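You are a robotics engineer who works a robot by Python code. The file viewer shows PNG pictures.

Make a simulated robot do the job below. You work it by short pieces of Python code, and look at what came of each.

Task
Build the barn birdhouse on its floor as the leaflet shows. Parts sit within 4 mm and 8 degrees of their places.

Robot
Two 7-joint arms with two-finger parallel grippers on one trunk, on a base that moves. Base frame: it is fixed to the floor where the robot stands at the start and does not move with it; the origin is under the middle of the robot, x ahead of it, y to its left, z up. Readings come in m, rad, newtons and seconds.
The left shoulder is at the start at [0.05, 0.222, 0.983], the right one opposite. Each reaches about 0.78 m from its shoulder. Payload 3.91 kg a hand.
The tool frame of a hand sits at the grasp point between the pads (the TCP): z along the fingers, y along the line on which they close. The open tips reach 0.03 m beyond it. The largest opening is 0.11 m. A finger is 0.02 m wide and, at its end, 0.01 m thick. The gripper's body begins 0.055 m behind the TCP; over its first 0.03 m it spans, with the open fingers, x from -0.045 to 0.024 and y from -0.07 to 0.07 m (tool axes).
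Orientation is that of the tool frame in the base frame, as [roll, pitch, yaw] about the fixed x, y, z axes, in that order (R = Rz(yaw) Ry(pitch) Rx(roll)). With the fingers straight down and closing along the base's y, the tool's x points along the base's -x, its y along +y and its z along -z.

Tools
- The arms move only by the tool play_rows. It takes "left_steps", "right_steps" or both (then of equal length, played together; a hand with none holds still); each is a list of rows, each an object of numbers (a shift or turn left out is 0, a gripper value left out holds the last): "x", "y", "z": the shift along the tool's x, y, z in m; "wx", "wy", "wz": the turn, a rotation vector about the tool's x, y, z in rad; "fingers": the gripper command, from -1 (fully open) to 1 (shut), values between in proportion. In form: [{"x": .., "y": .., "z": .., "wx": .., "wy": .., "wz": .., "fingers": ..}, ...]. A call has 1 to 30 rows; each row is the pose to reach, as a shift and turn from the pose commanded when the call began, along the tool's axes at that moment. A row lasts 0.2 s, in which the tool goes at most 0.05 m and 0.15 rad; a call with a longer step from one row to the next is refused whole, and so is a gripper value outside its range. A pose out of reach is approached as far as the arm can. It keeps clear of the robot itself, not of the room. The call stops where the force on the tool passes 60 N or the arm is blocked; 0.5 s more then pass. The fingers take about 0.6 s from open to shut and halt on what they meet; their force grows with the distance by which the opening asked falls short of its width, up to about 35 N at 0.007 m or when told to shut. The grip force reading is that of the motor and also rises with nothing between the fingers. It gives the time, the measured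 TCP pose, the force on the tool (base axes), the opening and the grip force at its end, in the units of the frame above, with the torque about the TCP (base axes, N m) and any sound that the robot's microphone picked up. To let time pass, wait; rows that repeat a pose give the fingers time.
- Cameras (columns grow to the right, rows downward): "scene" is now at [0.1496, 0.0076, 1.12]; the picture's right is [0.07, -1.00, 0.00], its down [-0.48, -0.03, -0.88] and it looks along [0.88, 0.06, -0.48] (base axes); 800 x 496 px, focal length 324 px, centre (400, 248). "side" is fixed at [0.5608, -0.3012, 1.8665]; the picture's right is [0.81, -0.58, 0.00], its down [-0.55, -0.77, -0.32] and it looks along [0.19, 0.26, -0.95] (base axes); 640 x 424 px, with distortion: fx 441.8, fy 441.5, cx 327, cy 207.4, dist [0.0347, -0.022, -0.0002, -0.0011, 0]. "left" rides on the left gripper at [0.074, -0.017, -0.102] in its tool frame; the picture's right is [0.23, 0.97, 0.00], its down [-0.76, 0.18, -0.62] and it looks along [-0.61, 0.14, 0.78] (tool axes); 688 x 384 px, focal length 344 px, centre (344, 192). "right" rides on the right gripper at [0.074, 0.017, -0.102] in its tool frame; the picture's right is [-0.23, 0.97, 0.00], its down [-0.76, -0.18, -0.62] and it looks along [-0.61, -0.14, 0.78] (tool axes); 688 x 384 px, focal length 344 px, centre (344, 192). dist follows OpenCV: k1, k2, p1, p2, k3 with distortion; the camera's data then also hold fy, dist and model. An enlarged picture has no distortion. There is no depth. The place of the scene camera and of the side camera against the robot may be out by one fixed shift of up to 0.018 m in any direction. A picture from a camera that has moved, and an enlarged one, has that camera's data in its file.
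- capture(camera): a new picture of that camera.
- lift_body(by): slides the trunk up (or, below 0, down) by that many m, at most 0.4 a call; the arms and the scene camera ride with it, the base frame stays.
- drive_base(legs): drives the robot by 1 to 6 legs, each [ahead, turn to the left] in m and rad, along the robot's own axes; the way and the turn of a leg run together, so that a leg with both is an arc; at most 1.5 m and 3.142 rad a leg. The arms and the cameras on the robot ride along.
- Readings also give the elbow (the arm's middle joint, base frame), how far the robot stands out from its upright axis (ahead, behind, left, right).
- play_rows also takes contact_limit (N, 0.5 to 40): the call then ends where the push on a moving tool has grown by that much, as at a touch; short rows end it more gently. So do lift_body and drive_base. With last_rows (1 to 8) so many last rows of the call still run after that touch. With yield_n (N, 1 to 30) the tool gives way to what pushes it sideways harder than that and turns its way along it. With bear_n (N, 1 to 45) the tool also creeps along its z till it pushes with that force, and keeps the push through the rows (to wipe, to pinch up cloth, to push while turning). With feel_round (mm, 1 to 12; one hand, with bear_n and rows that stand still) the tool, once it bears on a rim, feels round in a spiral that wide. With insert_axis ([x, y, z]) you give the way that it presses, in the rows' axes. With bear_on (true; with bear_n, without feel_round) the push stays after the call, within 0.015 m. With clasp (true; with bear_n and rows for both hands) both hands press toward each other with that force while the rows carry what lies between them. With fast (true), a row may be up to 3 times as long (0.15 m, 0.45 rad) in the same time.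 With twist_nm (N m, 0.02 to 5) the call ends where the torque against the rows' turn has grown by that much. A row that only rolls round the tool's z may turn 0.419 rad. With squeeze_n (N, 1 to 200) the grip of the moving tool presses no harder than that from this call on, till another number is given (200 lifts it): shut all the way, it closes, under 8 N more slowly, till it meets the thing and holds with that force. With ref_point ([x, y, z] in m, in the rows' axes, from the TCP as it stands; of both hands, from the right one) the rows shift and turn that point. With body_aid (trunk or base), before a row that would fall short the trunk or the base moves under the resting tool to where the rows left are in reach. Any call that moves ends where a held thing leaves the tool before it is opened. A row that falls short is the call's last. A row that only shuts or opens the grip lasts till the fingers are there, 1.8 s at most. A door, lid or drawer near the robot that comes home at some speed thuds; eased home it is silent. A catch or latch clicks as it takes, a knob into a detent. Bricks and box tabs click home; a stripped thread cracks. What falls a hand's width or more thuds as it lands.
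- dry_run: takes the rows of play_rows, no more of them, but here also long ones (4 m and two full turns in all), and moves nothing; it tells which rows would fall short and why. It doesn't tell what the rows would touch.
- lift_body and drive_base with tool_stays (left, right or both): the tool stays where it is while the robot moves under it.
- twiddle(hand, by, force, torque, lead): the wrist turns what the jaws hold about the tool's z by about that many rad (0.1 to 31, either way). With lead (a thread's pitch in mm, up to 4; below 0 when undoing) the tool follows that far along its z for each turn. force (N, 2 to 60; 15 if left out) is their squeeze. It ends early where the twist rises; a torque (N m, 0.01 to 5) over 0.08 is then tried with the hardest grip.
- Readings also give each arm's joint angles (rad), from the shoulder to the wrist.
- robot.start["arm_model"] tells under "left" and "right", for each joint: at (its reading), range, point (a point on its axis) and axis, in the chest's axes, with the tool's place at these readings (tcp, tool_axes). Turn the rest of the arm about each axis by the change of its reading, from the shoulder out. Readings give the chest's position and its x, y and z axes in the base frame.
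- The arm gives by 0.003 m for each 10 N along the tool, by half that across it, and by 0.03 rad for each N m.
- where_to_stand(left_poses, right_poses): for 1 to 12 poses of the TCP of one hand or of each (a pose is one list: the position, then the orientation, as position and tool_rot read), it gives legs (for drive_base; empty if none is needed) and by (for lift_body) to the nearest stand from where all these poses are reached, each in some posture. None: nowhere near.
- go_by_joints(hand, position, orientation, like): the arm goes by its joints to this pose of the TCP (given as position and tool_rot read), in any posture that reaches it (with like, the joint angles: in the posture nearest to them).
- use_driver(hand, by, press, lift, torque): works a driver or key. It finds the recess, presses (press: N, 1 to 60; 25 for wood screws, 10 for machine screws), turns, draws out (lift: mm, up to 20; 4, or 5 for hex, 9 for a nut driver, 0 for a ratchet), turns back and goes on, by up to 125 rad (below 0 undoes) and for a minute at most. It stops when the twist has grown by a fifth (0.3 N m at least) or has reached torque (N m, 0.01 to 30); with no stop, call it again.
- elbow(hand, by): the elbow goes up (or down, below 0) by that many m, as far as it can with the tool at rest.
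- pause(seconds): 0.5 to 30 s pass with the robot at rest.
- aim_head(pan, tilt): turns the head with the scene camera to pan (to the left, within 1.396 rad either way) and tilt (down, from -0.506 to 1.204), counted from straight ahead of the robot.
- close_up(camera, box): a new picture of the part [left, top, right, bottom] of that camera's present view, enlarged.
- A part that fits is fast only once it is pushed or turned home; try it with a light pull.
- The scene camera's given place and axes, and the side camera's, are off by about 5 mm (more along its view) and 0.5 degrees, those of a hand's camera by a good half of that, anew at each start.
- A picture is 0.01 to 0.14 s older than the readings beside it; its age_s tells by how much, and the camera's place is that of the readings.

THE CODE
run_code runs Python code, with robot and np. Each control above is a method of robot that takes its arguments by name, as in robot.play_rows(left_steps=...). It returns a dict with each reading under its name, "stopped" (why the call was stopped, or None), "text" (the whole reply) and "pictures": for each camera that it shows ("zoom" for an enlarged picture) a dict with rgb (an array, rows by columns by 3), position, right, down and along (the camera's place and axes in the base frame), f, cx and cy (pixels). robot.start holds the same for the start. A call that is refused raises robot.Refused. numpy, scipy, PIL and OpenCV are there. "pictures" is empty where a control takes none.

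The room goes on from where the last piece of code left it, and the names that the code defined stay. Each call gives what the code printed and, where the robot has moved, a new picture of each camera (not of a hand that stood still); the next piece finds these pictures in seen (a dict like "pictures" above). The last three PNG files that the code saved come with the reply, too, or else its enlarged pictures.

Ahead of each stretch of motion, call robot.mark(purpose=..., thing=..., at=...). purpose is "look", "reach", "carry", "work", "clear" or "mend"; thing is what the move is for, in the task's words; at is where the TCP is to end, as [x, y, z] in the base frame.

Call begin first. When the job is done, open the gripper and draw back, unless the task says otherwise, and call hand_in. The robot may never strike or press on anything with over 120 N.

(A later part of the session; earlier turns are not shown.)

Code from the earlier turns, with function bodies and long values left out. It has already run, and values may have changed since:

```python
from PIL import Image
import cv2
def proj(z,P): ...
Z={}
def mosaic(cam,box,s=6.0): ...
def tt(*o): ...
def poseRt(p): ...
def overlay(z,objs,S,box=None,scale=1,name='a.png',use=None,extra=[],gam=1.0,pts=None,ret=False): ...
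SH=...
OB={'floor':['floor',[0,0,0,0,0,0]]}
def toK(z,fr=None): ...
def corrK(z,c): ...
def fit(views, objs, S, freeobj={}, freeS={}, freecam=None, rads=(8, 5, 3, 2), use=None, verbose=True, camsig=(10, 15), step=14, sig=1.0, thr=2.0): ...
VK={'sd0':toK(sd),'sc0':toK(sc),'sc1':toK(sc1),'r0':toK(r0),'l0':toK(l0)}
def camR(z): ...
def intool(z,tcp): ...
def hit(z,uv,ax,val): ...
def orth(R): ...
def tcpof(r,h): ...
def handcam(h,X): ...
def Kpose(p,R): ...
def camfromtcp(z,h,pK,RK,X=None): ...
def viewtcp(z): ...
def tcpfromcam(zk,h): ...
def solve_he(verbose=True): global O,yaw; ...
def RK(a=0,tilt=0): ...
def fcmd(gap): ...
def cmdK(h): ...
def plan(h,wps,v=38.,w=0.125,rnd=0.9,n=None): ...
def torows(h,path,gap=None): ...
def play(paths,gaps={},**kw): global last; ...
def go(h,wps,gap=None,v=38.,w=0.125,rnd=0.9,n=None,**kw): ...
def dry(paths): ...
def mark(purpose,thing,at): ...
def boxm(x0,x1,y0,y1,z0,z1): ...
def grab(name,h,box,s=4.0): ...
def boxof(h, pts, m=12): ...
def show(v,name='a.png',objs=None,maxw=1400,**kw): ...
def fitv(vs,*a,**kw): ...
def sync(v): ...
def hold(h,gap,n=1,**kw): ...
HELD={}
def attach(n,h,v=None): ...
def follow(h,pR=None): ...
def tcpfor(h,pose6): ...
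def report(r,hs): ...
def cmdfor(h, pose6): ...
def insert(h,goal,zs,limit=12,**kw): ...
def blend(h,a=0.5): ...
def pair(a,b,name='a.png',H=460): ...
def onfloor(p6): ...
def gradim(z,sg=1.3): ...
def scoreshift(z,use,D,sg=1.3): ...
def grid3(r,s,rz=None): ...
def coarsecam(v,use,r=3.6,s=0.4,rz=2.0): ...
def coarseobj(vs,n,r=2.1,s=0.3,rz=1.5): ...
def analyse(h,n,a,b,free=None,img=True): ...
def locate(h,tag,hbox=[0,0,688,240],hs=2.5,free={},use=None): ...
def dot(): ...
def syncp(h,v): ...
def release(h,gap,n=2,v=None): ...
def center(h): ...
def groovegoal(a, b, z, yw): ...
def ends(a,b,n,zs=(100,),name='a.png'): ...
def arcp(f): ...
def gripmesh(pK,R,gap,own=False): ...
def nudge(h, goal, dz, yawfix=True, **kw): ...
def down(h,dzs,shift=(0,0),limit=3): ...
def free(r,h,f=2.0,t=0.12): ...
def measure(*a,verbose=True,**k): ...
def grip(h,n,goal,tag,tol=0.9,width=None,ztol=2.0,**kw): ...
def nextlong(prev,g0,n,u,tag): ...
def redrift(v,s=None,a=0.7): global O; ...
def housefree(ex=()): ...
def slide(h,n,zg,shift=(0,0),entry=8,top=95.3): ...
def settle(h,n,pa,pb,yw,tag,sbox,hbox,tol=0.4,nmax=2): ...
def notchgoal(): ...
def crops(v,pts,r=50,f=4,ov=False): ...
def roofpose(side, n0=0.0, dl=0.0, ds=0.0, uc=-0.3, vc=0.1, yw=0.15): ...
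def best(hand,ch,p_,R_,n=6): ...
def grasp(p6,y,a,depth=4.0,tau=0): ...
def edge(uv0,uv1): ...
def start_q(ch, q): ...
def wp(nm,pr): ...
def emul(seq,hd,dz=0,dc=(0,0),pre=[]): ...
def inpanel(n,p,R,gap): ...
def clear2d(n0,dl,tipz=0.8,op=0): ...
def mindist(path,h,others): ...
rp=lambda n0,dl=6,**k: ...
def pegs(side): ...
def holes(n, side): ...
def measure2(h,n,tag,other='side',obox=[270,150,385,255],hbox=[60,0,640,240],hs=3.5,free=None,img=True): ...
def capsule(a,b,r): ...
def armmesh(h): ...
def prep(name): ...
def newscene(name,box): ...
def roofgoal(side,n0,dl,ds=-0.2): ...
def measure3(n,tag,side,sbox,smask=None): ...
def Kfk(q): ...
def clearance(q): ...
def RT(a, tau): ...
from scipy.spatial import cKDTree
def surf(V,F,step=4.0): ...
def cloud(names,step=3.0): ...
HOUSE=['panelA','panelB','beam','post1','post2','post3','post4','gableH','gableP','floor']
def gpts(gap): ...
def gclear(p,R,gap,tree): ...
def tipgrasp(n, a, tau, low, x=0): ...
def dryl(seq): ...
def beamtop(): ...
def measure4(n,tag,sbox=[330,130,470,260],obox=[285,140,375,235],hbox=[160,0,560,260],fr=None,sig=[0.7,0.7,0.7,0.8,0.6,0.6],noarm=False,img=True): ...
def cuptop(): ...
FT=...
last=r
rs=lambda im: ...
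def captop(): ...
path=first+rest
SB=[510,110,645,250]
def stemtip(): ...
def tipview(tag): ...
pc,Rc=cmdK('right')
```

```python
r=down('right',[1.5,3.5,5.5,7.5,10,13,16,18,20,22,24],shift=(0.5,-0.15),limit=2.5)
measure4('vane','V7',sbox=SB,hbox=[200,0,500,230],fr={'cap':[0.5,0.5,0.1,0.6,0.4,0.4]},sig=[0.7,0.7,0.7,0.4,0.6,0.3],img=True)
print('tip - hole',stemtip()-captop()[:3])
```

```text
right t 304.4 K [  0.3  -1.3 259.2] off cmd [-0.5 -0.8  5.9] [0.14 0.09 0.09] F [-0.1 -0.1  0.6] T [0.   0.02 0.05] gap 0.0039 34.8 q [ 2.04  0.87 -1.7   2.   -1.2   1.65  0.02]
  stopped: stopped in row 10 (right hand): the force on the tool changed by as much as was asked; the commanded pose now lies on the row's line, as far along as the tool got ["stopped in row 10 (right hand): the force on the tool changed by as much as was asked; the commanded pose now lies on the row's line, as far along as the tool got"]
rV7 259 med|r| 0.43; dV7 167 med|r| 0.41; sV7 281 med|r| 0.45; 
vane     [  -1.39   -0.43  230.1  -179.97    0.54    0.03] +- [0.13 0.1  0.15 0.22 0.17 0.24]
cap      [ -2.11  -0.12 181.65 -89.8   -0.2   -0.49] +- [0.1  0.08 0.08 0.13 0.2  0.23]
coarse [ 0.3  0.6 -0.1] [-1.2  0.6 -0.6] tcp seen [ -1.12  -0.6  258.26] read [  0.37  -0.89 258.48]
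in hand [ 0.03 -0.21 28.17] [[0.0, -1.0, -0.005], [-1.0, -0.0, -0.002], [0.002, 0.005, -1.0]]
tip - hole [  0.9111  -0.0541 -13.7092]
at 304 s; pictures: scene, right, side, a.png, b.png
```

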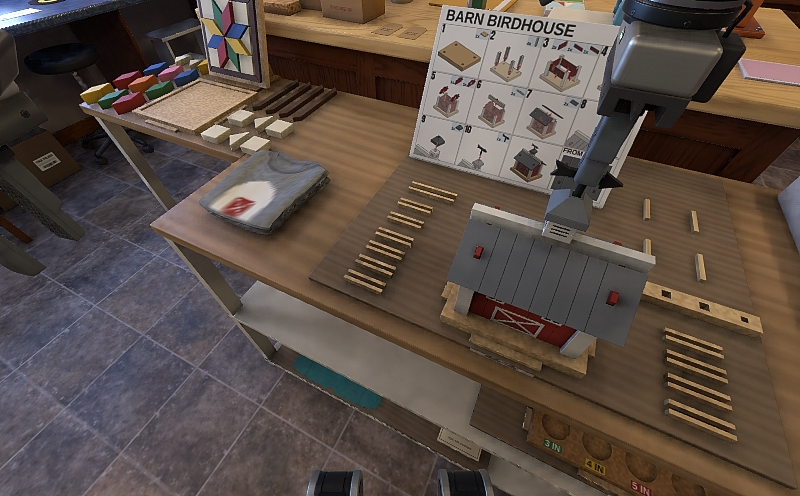

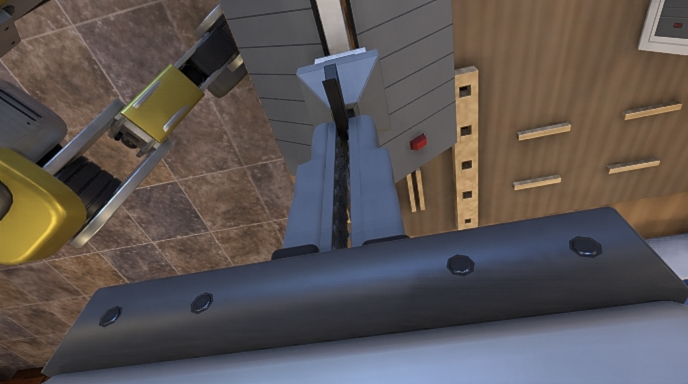

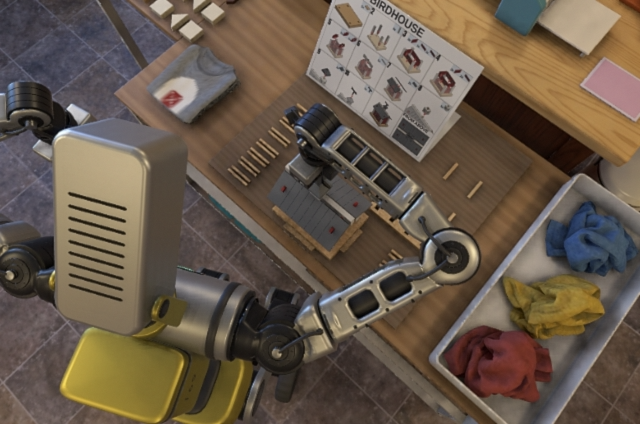

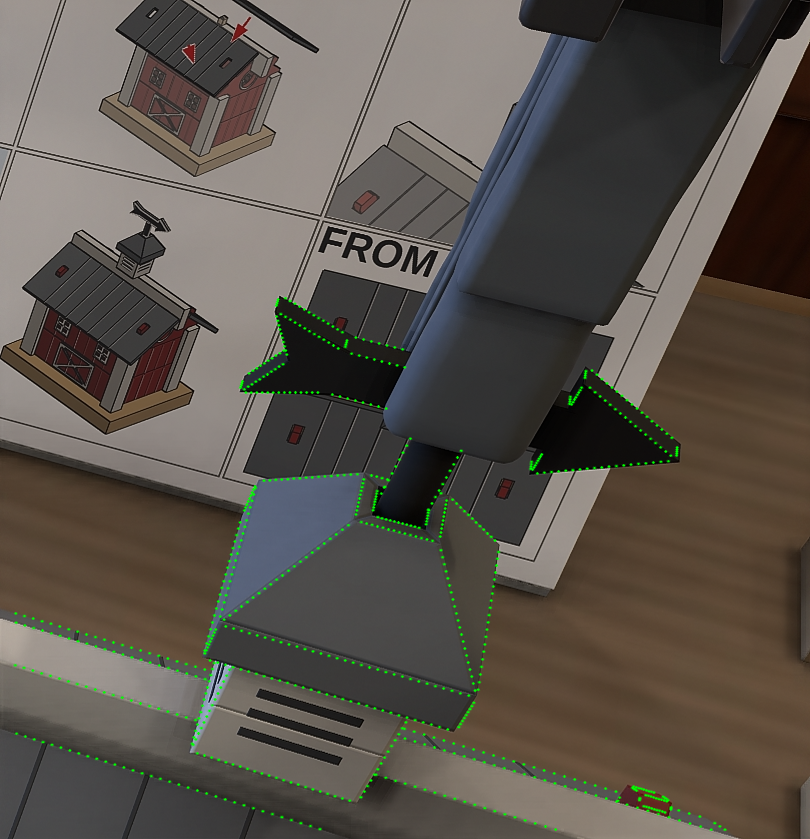

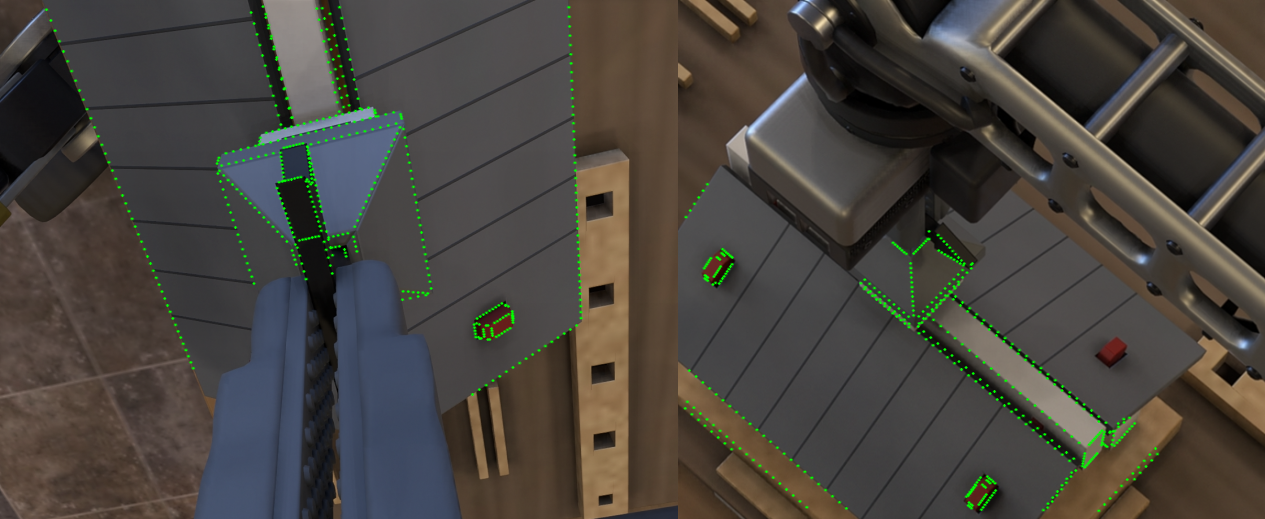

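```python
pc,Rc=cmdK('right'); endp=np.array([-20,-230,300.]); mark('clear','weather vane',endp)
r=play({'right':[(pc+[0,0,0.2],Rc)]*2},{'right':30}); HELD.pop('right',None)
TH=cKDTree(cloud(HOUSE+['cupola','cap','vane']))
pc,Rc=cmdK('right')
wps=[(pc+[0,0,15],Rc),(pc+[0,-4,48],Rc),(pc+[-5,-90,58],Rc),(endp,Rc)]
path=plan('right',wps,v=34); n=len(path); gaps=[30,30]+[80]*(n-2)
print([round(gclear(p_,R_,g_,TH)) for (p_,R_),g_ in zip(path,gaps)],dryl(path)[:150])
grab('sV8','scene',SB,6.0); grab('rV8','right',[200,0,500,230],5.0); pair('sV8','rV8',H=600)
```

```text
right t 305.1 K [  0.2  -1.3 259.1] off cmd [-0.1  0.  -0.3] [-0.06  0.06 -0.06] F [-0.7  0.4 -0.1] T [ 0.02 -0.    0.  ] gap 0.0302 0.0 q [ 2.04  0.87 -1.7   2.   -1.2   1.65  0.02]
[11, 32, 56, 67, 83, 102, 126, 145, 160, 167] right hand would fall short: row 9, 10 (row 9: joint 1, 6 at its end (1 is at the shoulder); short by 0.017 m and 0.0 rad; another posture of the arm
at 305 s; pictures: scene, right, side, a.png
```

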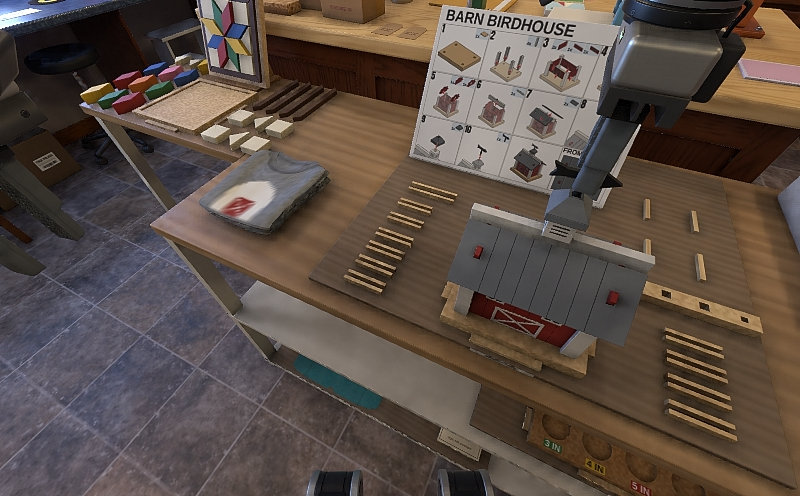

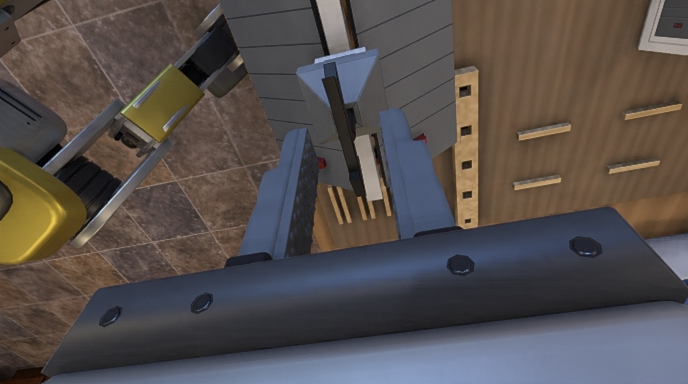

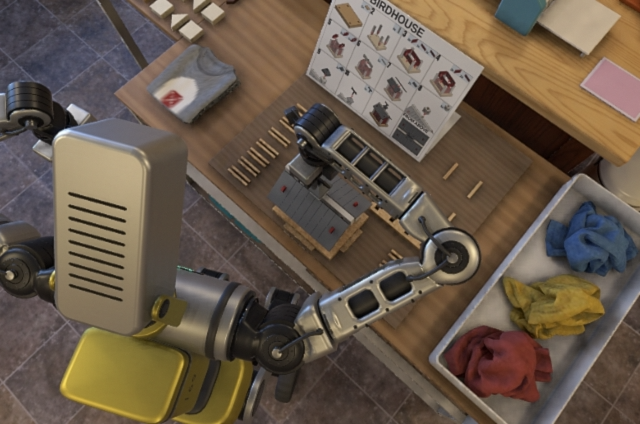

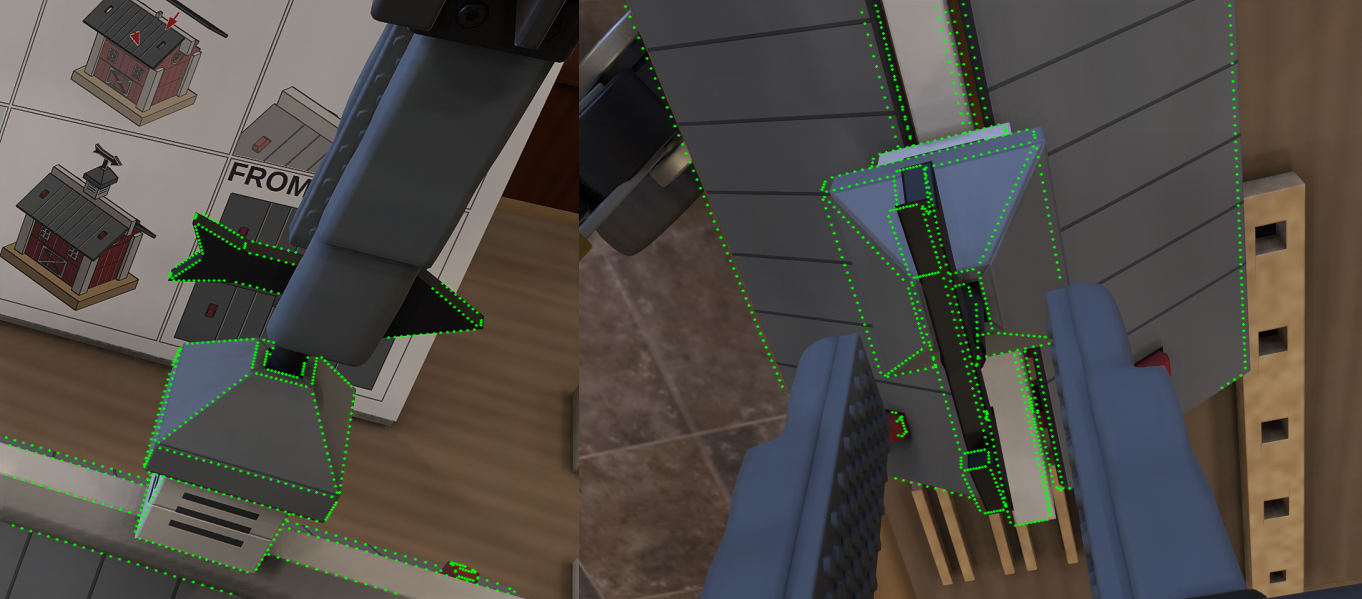

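```python
endp=np.array([70,-235,270.]); 
wps=[(pc+[0,0,15],Rc),(pc+[0,-4,46],Rc),(pc+[25,-100,48],Rc),(endp,Rc)]
path=plan('right',wps,v=34); n=len(path); gaps=[30,30]+[90]*(n-2)
t=dryl(path); print([round(gclear(p_,R_,g_,TH)) for (p_,R_),g_ in zip(path,gaps)],t[:150])
assert t.startswith('every')
mark('clear','weather vane',endp)
r=play({'right':path},{'right':gaps})
```

```text
[11, 32, 50, 59, 76, 97, 118, 128, 144, 152] every row is in reach
right t 307.6 K [  69.9 -235.4  269.7] off cmd [-0.1 -0.4 -0.3] [ 0.17 -0.18 -0.12] F [-0.1 -0.4  0.9] T [-0.01  0.01 -0.02] gap 0.0901 0.2 q [ 2.07  1.51 -1.64  1.9  -1.39  1.96 -0.68]
at 308 s; pictures: scene, right, side
```

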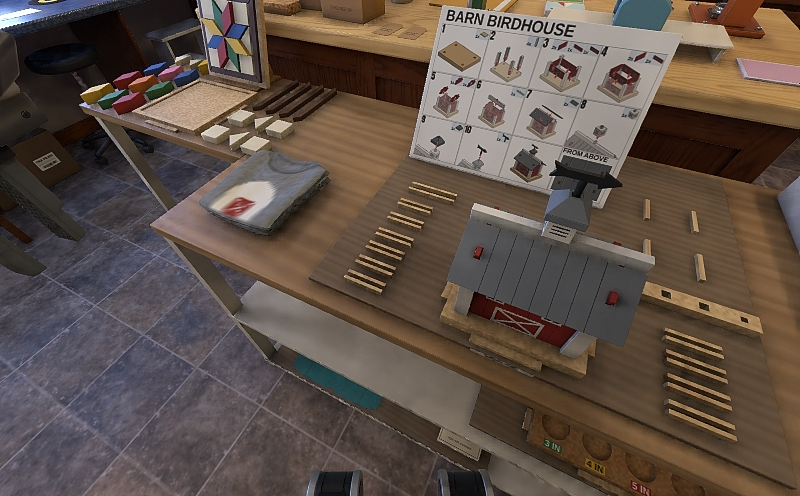

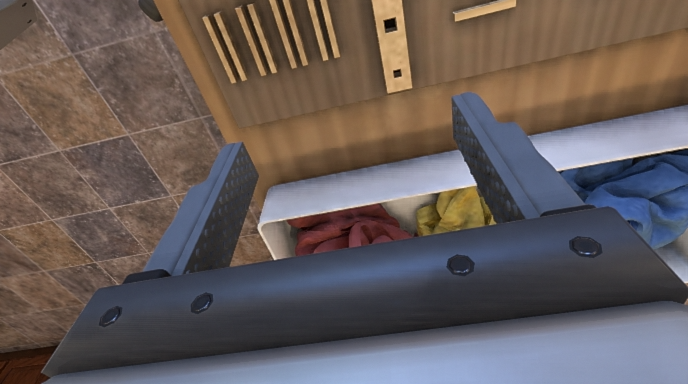

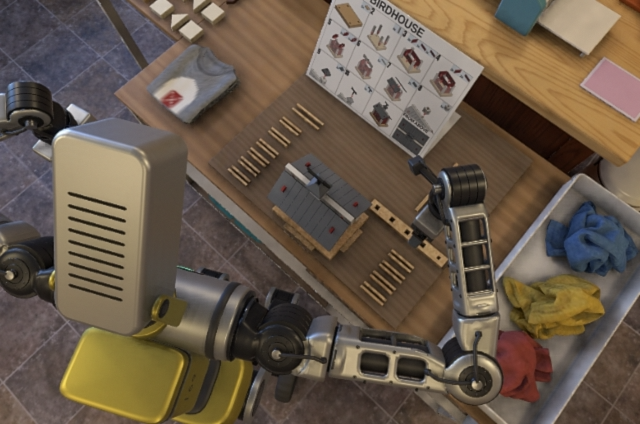

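```python
grab('sZ','scene',[430,145,670,385],6.0); grab('dZ','side',[262,135,385,265],6.0)
print(coarsecam('sZ',None,1.5,0.3,0.5)); fitv(['sZ'],rads=(5,4,3),camsig=(1,1.5))
FZ=dict(FT,cap=[0.5,0.5,0.4,0.8,0.6,0.6],vane=[1,1,1,2,1.5,1.5],floor=[0.7,0.7,0.01,0.3,0.01,0.01],post1=[0.5,0.5,0.1,0.4,0.6,0.6],post3=[0.5,0.5,0.1,0.4,0.6,0.6],long1=[0.5,0.5,0.2,0.3,0.3,0.3])
fitv(['sZ','dZ'],FZ,freecam=['sZ'],rads=(6,5,4,3,2),camsig=(1,1.5))
holes('panelA',-1); holes('panelB',1)
Rf,tf=poseRt(OB['floor'][1])
for k_ in OB:
    if OB[k_][0] in('post','long','short','gable','beam','panel','cupola','cap','vane'): print(k_.ljust(8),np.round((OB[k_][1][:3]-tf)@Rf,1),np.round(OB[k_][1][3:],1))
rs=lambda im,H_:cv2.resize(im,(int(im.shape[1]*H_/im.shape[0]),H_),interpolation=cv2.INTER_AREA)
Image.fromarray(np.concatenate([rs(Z['sZ']['rgb'],780),rs(Z['dZ']['rgb'],780)],1)).save('a.png')
zl=mosaic('scene',[405,0,690,210],5.0); Image.fromarray(zl['rgb']).save('b.png')
```

```text
[-0.  -0.   0.2]
sZ 681 med|r| 0.51; 
sZ 677 med|r| 0.27; dZ 414 med|r| 0.24; 
gableP   [-1.61 74.95 83.52 89.86 -0.19 -0.19] +- [0.24 0.19 0.1  0.13 0.19 0.24]
gableH   [ -1.26 -75.22  83.41  90.2    0.    -0.24] +- [0.19 0.19 0.09 0.12 0.19 0.18]
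beam     [ -2.03   0.19 121.82   0.12   0.08   0.21] +- [0.17 0.14 0.09 0.08 0.08 0.27]
panelA   [-43.67  -0.04 113.07   0.06   0.06 -35.03] +- [0.12 0.09 0.16 0.07 0.13 0.22]
panelB   [  39.86   -0.35  113.35 -179.84   -0.02   34.97] +- [0.16 0.15 0.23 0.15 0.09 0.17]
cupola   [ -1.95   0.19 153.63  -0.03   0.15   0.32] +- [0.26 0.15 0.24 0.47 0.33 0.39]
cap      [ -1.94  -0.12 181.79 -89.72  -0.    -0.86] +- [0.18 0.11 0.18 0.21 0.25 0.3 ]
vane     [  -1.52    0.02  230.2  -180.28   -0.21    1.04] +- [0.16 0.13 0.18 0.4  0.26 0.76]
floor    [-0.74  0.16  0.    0.16 -0.    0.  ] +- [0.12 0.15 0.01 0.09 0.01 0.01]
post1    [-50.62  75.36   0.69   0.18   0.03  -0.13] +- [0.25 0.22 0.1  0.39 0.27 0.59]
post3    [-50.29 -75.25   0.56  90.23   0.09  -0.18] +- [0.22 0.21 0.1  0.37 0.33 0.54]
long1    [-50.52   0.3   -0.18   0.08   0.11  -0.03] +- [0.21 0.5  0.2  0.22 0.27 0.3 ]
holes (left,right) s,v,n: [[0.7, -0.19, 0.31], [0.77, 0.31, 0.45]] steep 35.03
holes (left,right) s,v,n: [[0.12, -0.33, 0.02], [0.21, -0.27, -0.06]] steep 34.97
post1    [-49.7  75.3   0.7] [ 0.2  0.  -0.1]
long1    [-49.8   0.3  -0.2] [ 0.1  0.1 -0. ]
short1   [ 1.1 75.   0.1] [-90.3   0.2   0.3]
post2    [50.5 75.   0.6] [-90.2  -0.    0.2]
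long2    [49.8  0.5 -0.6] [-0.1 -0.1 -0.1]
short2   [  1.4 -75.1  -0. ] [-89.8  -0.4   0. ]
post3    [-49.8 -75.3   0.6] [90.2  0.1 -0.2]
long3    [-49.5   0.3  41.6] [-0.1  0.  -0.4]
short3   [ 0.3 75.5 42.1] [-90.1  -0.2  -0.1]
post4    [ 50.3 -75.    0.6] [180.3  -0.1  -0.2]
long4    [50.4 -0.4 41.2] [0.1 0.  0.3]
short4   [  0.9 -75.6  40.6] [-89.8  -0.1   0.1]
gableH   [ -0.7 -75.4  83.4] [90.2  0.  -0.2]
gableP   [-0.7 74.8 83.5] [89.9 -0.2 -0.2]
beam     [ -1.3   0.  121.8] [0.1 0.1 0.2]
panelA   [-42.9  -0.1 113.1] [  0.1   0.1 -35. ]
panelB   [ 40.6  -0.6 113.3] [-179.8   -0.    35. ]
cupola   [ -1.2   0.  153.6] [-0.   0.2  0.3]
cap      [ -1.2  -0.3 181.8] [-89.7  -0.   -0.9]
vane     [ -0.8  -0.1 230.2] [-180.3   -0.2    1. ]
at 308 s; pictures: a.png, b.png
```

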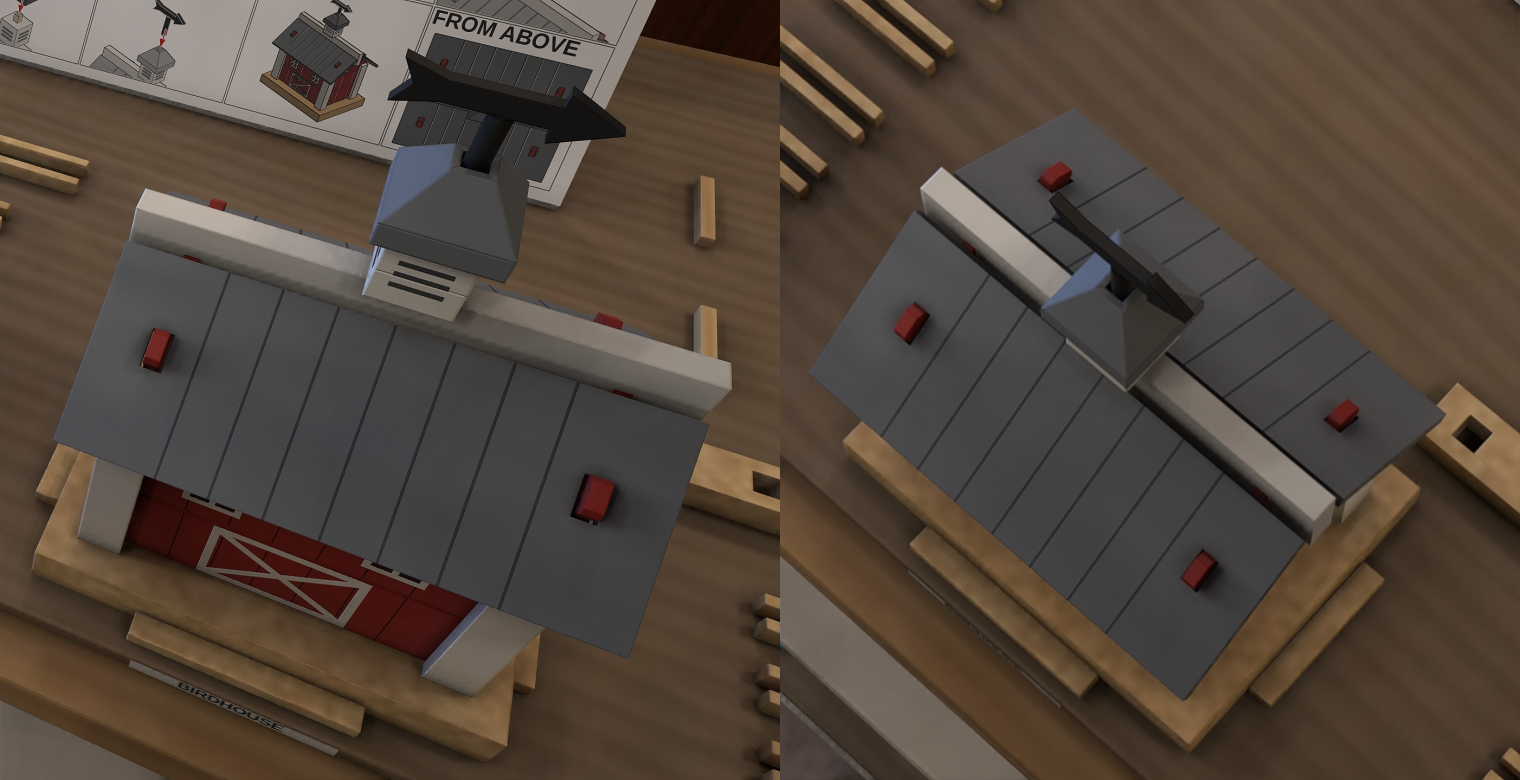

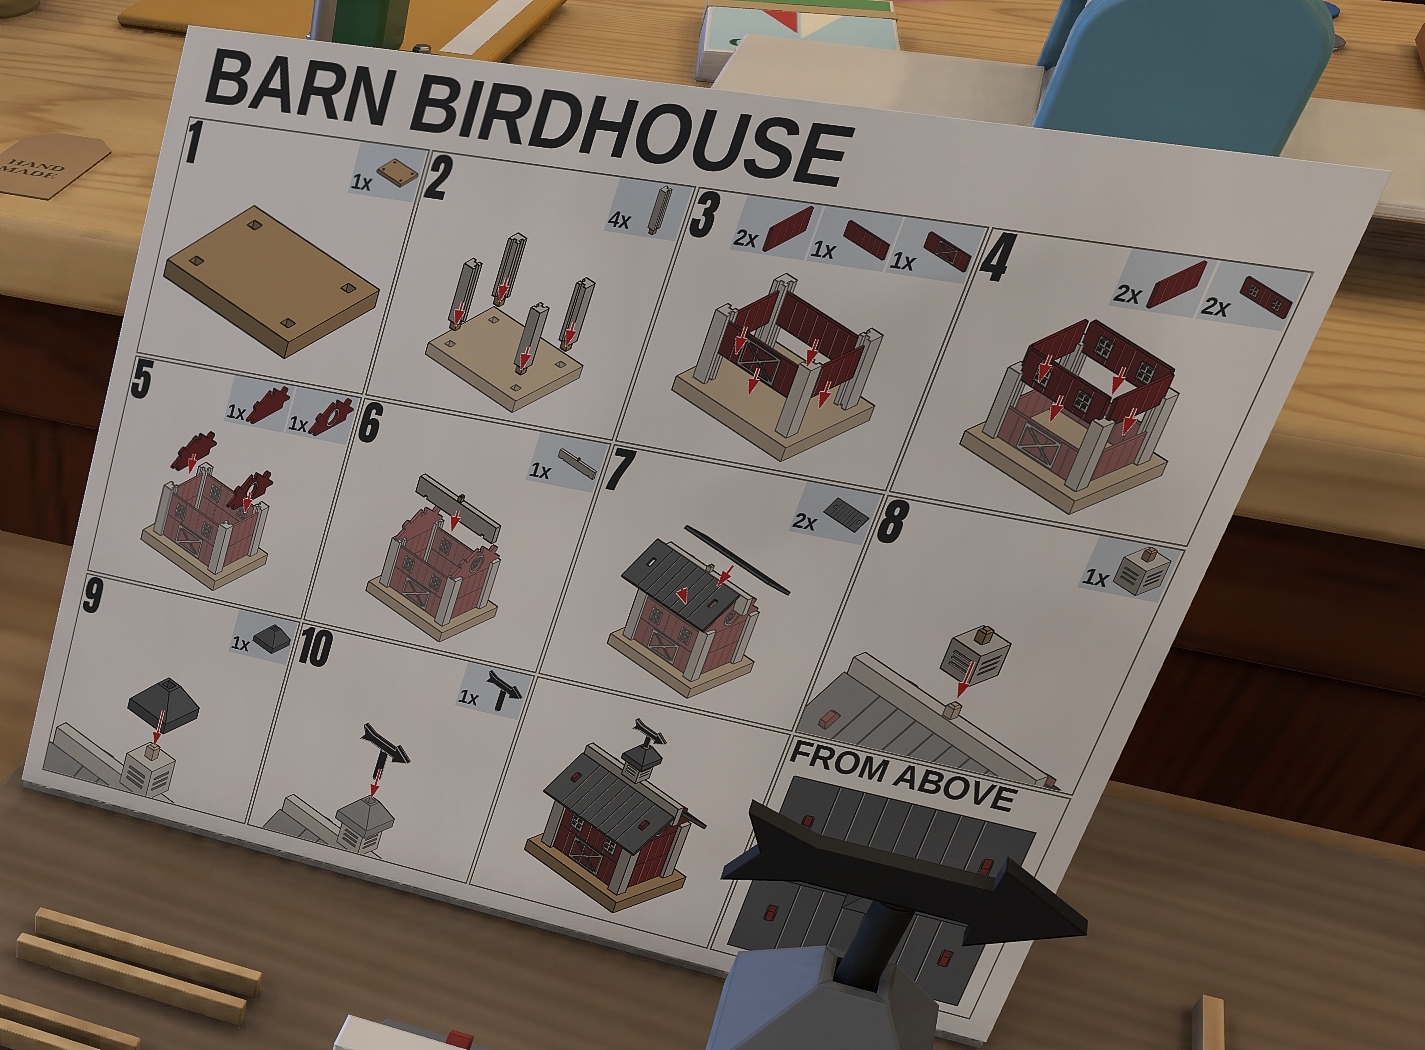

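Request:
hand_in()

```text
Handed in.
```

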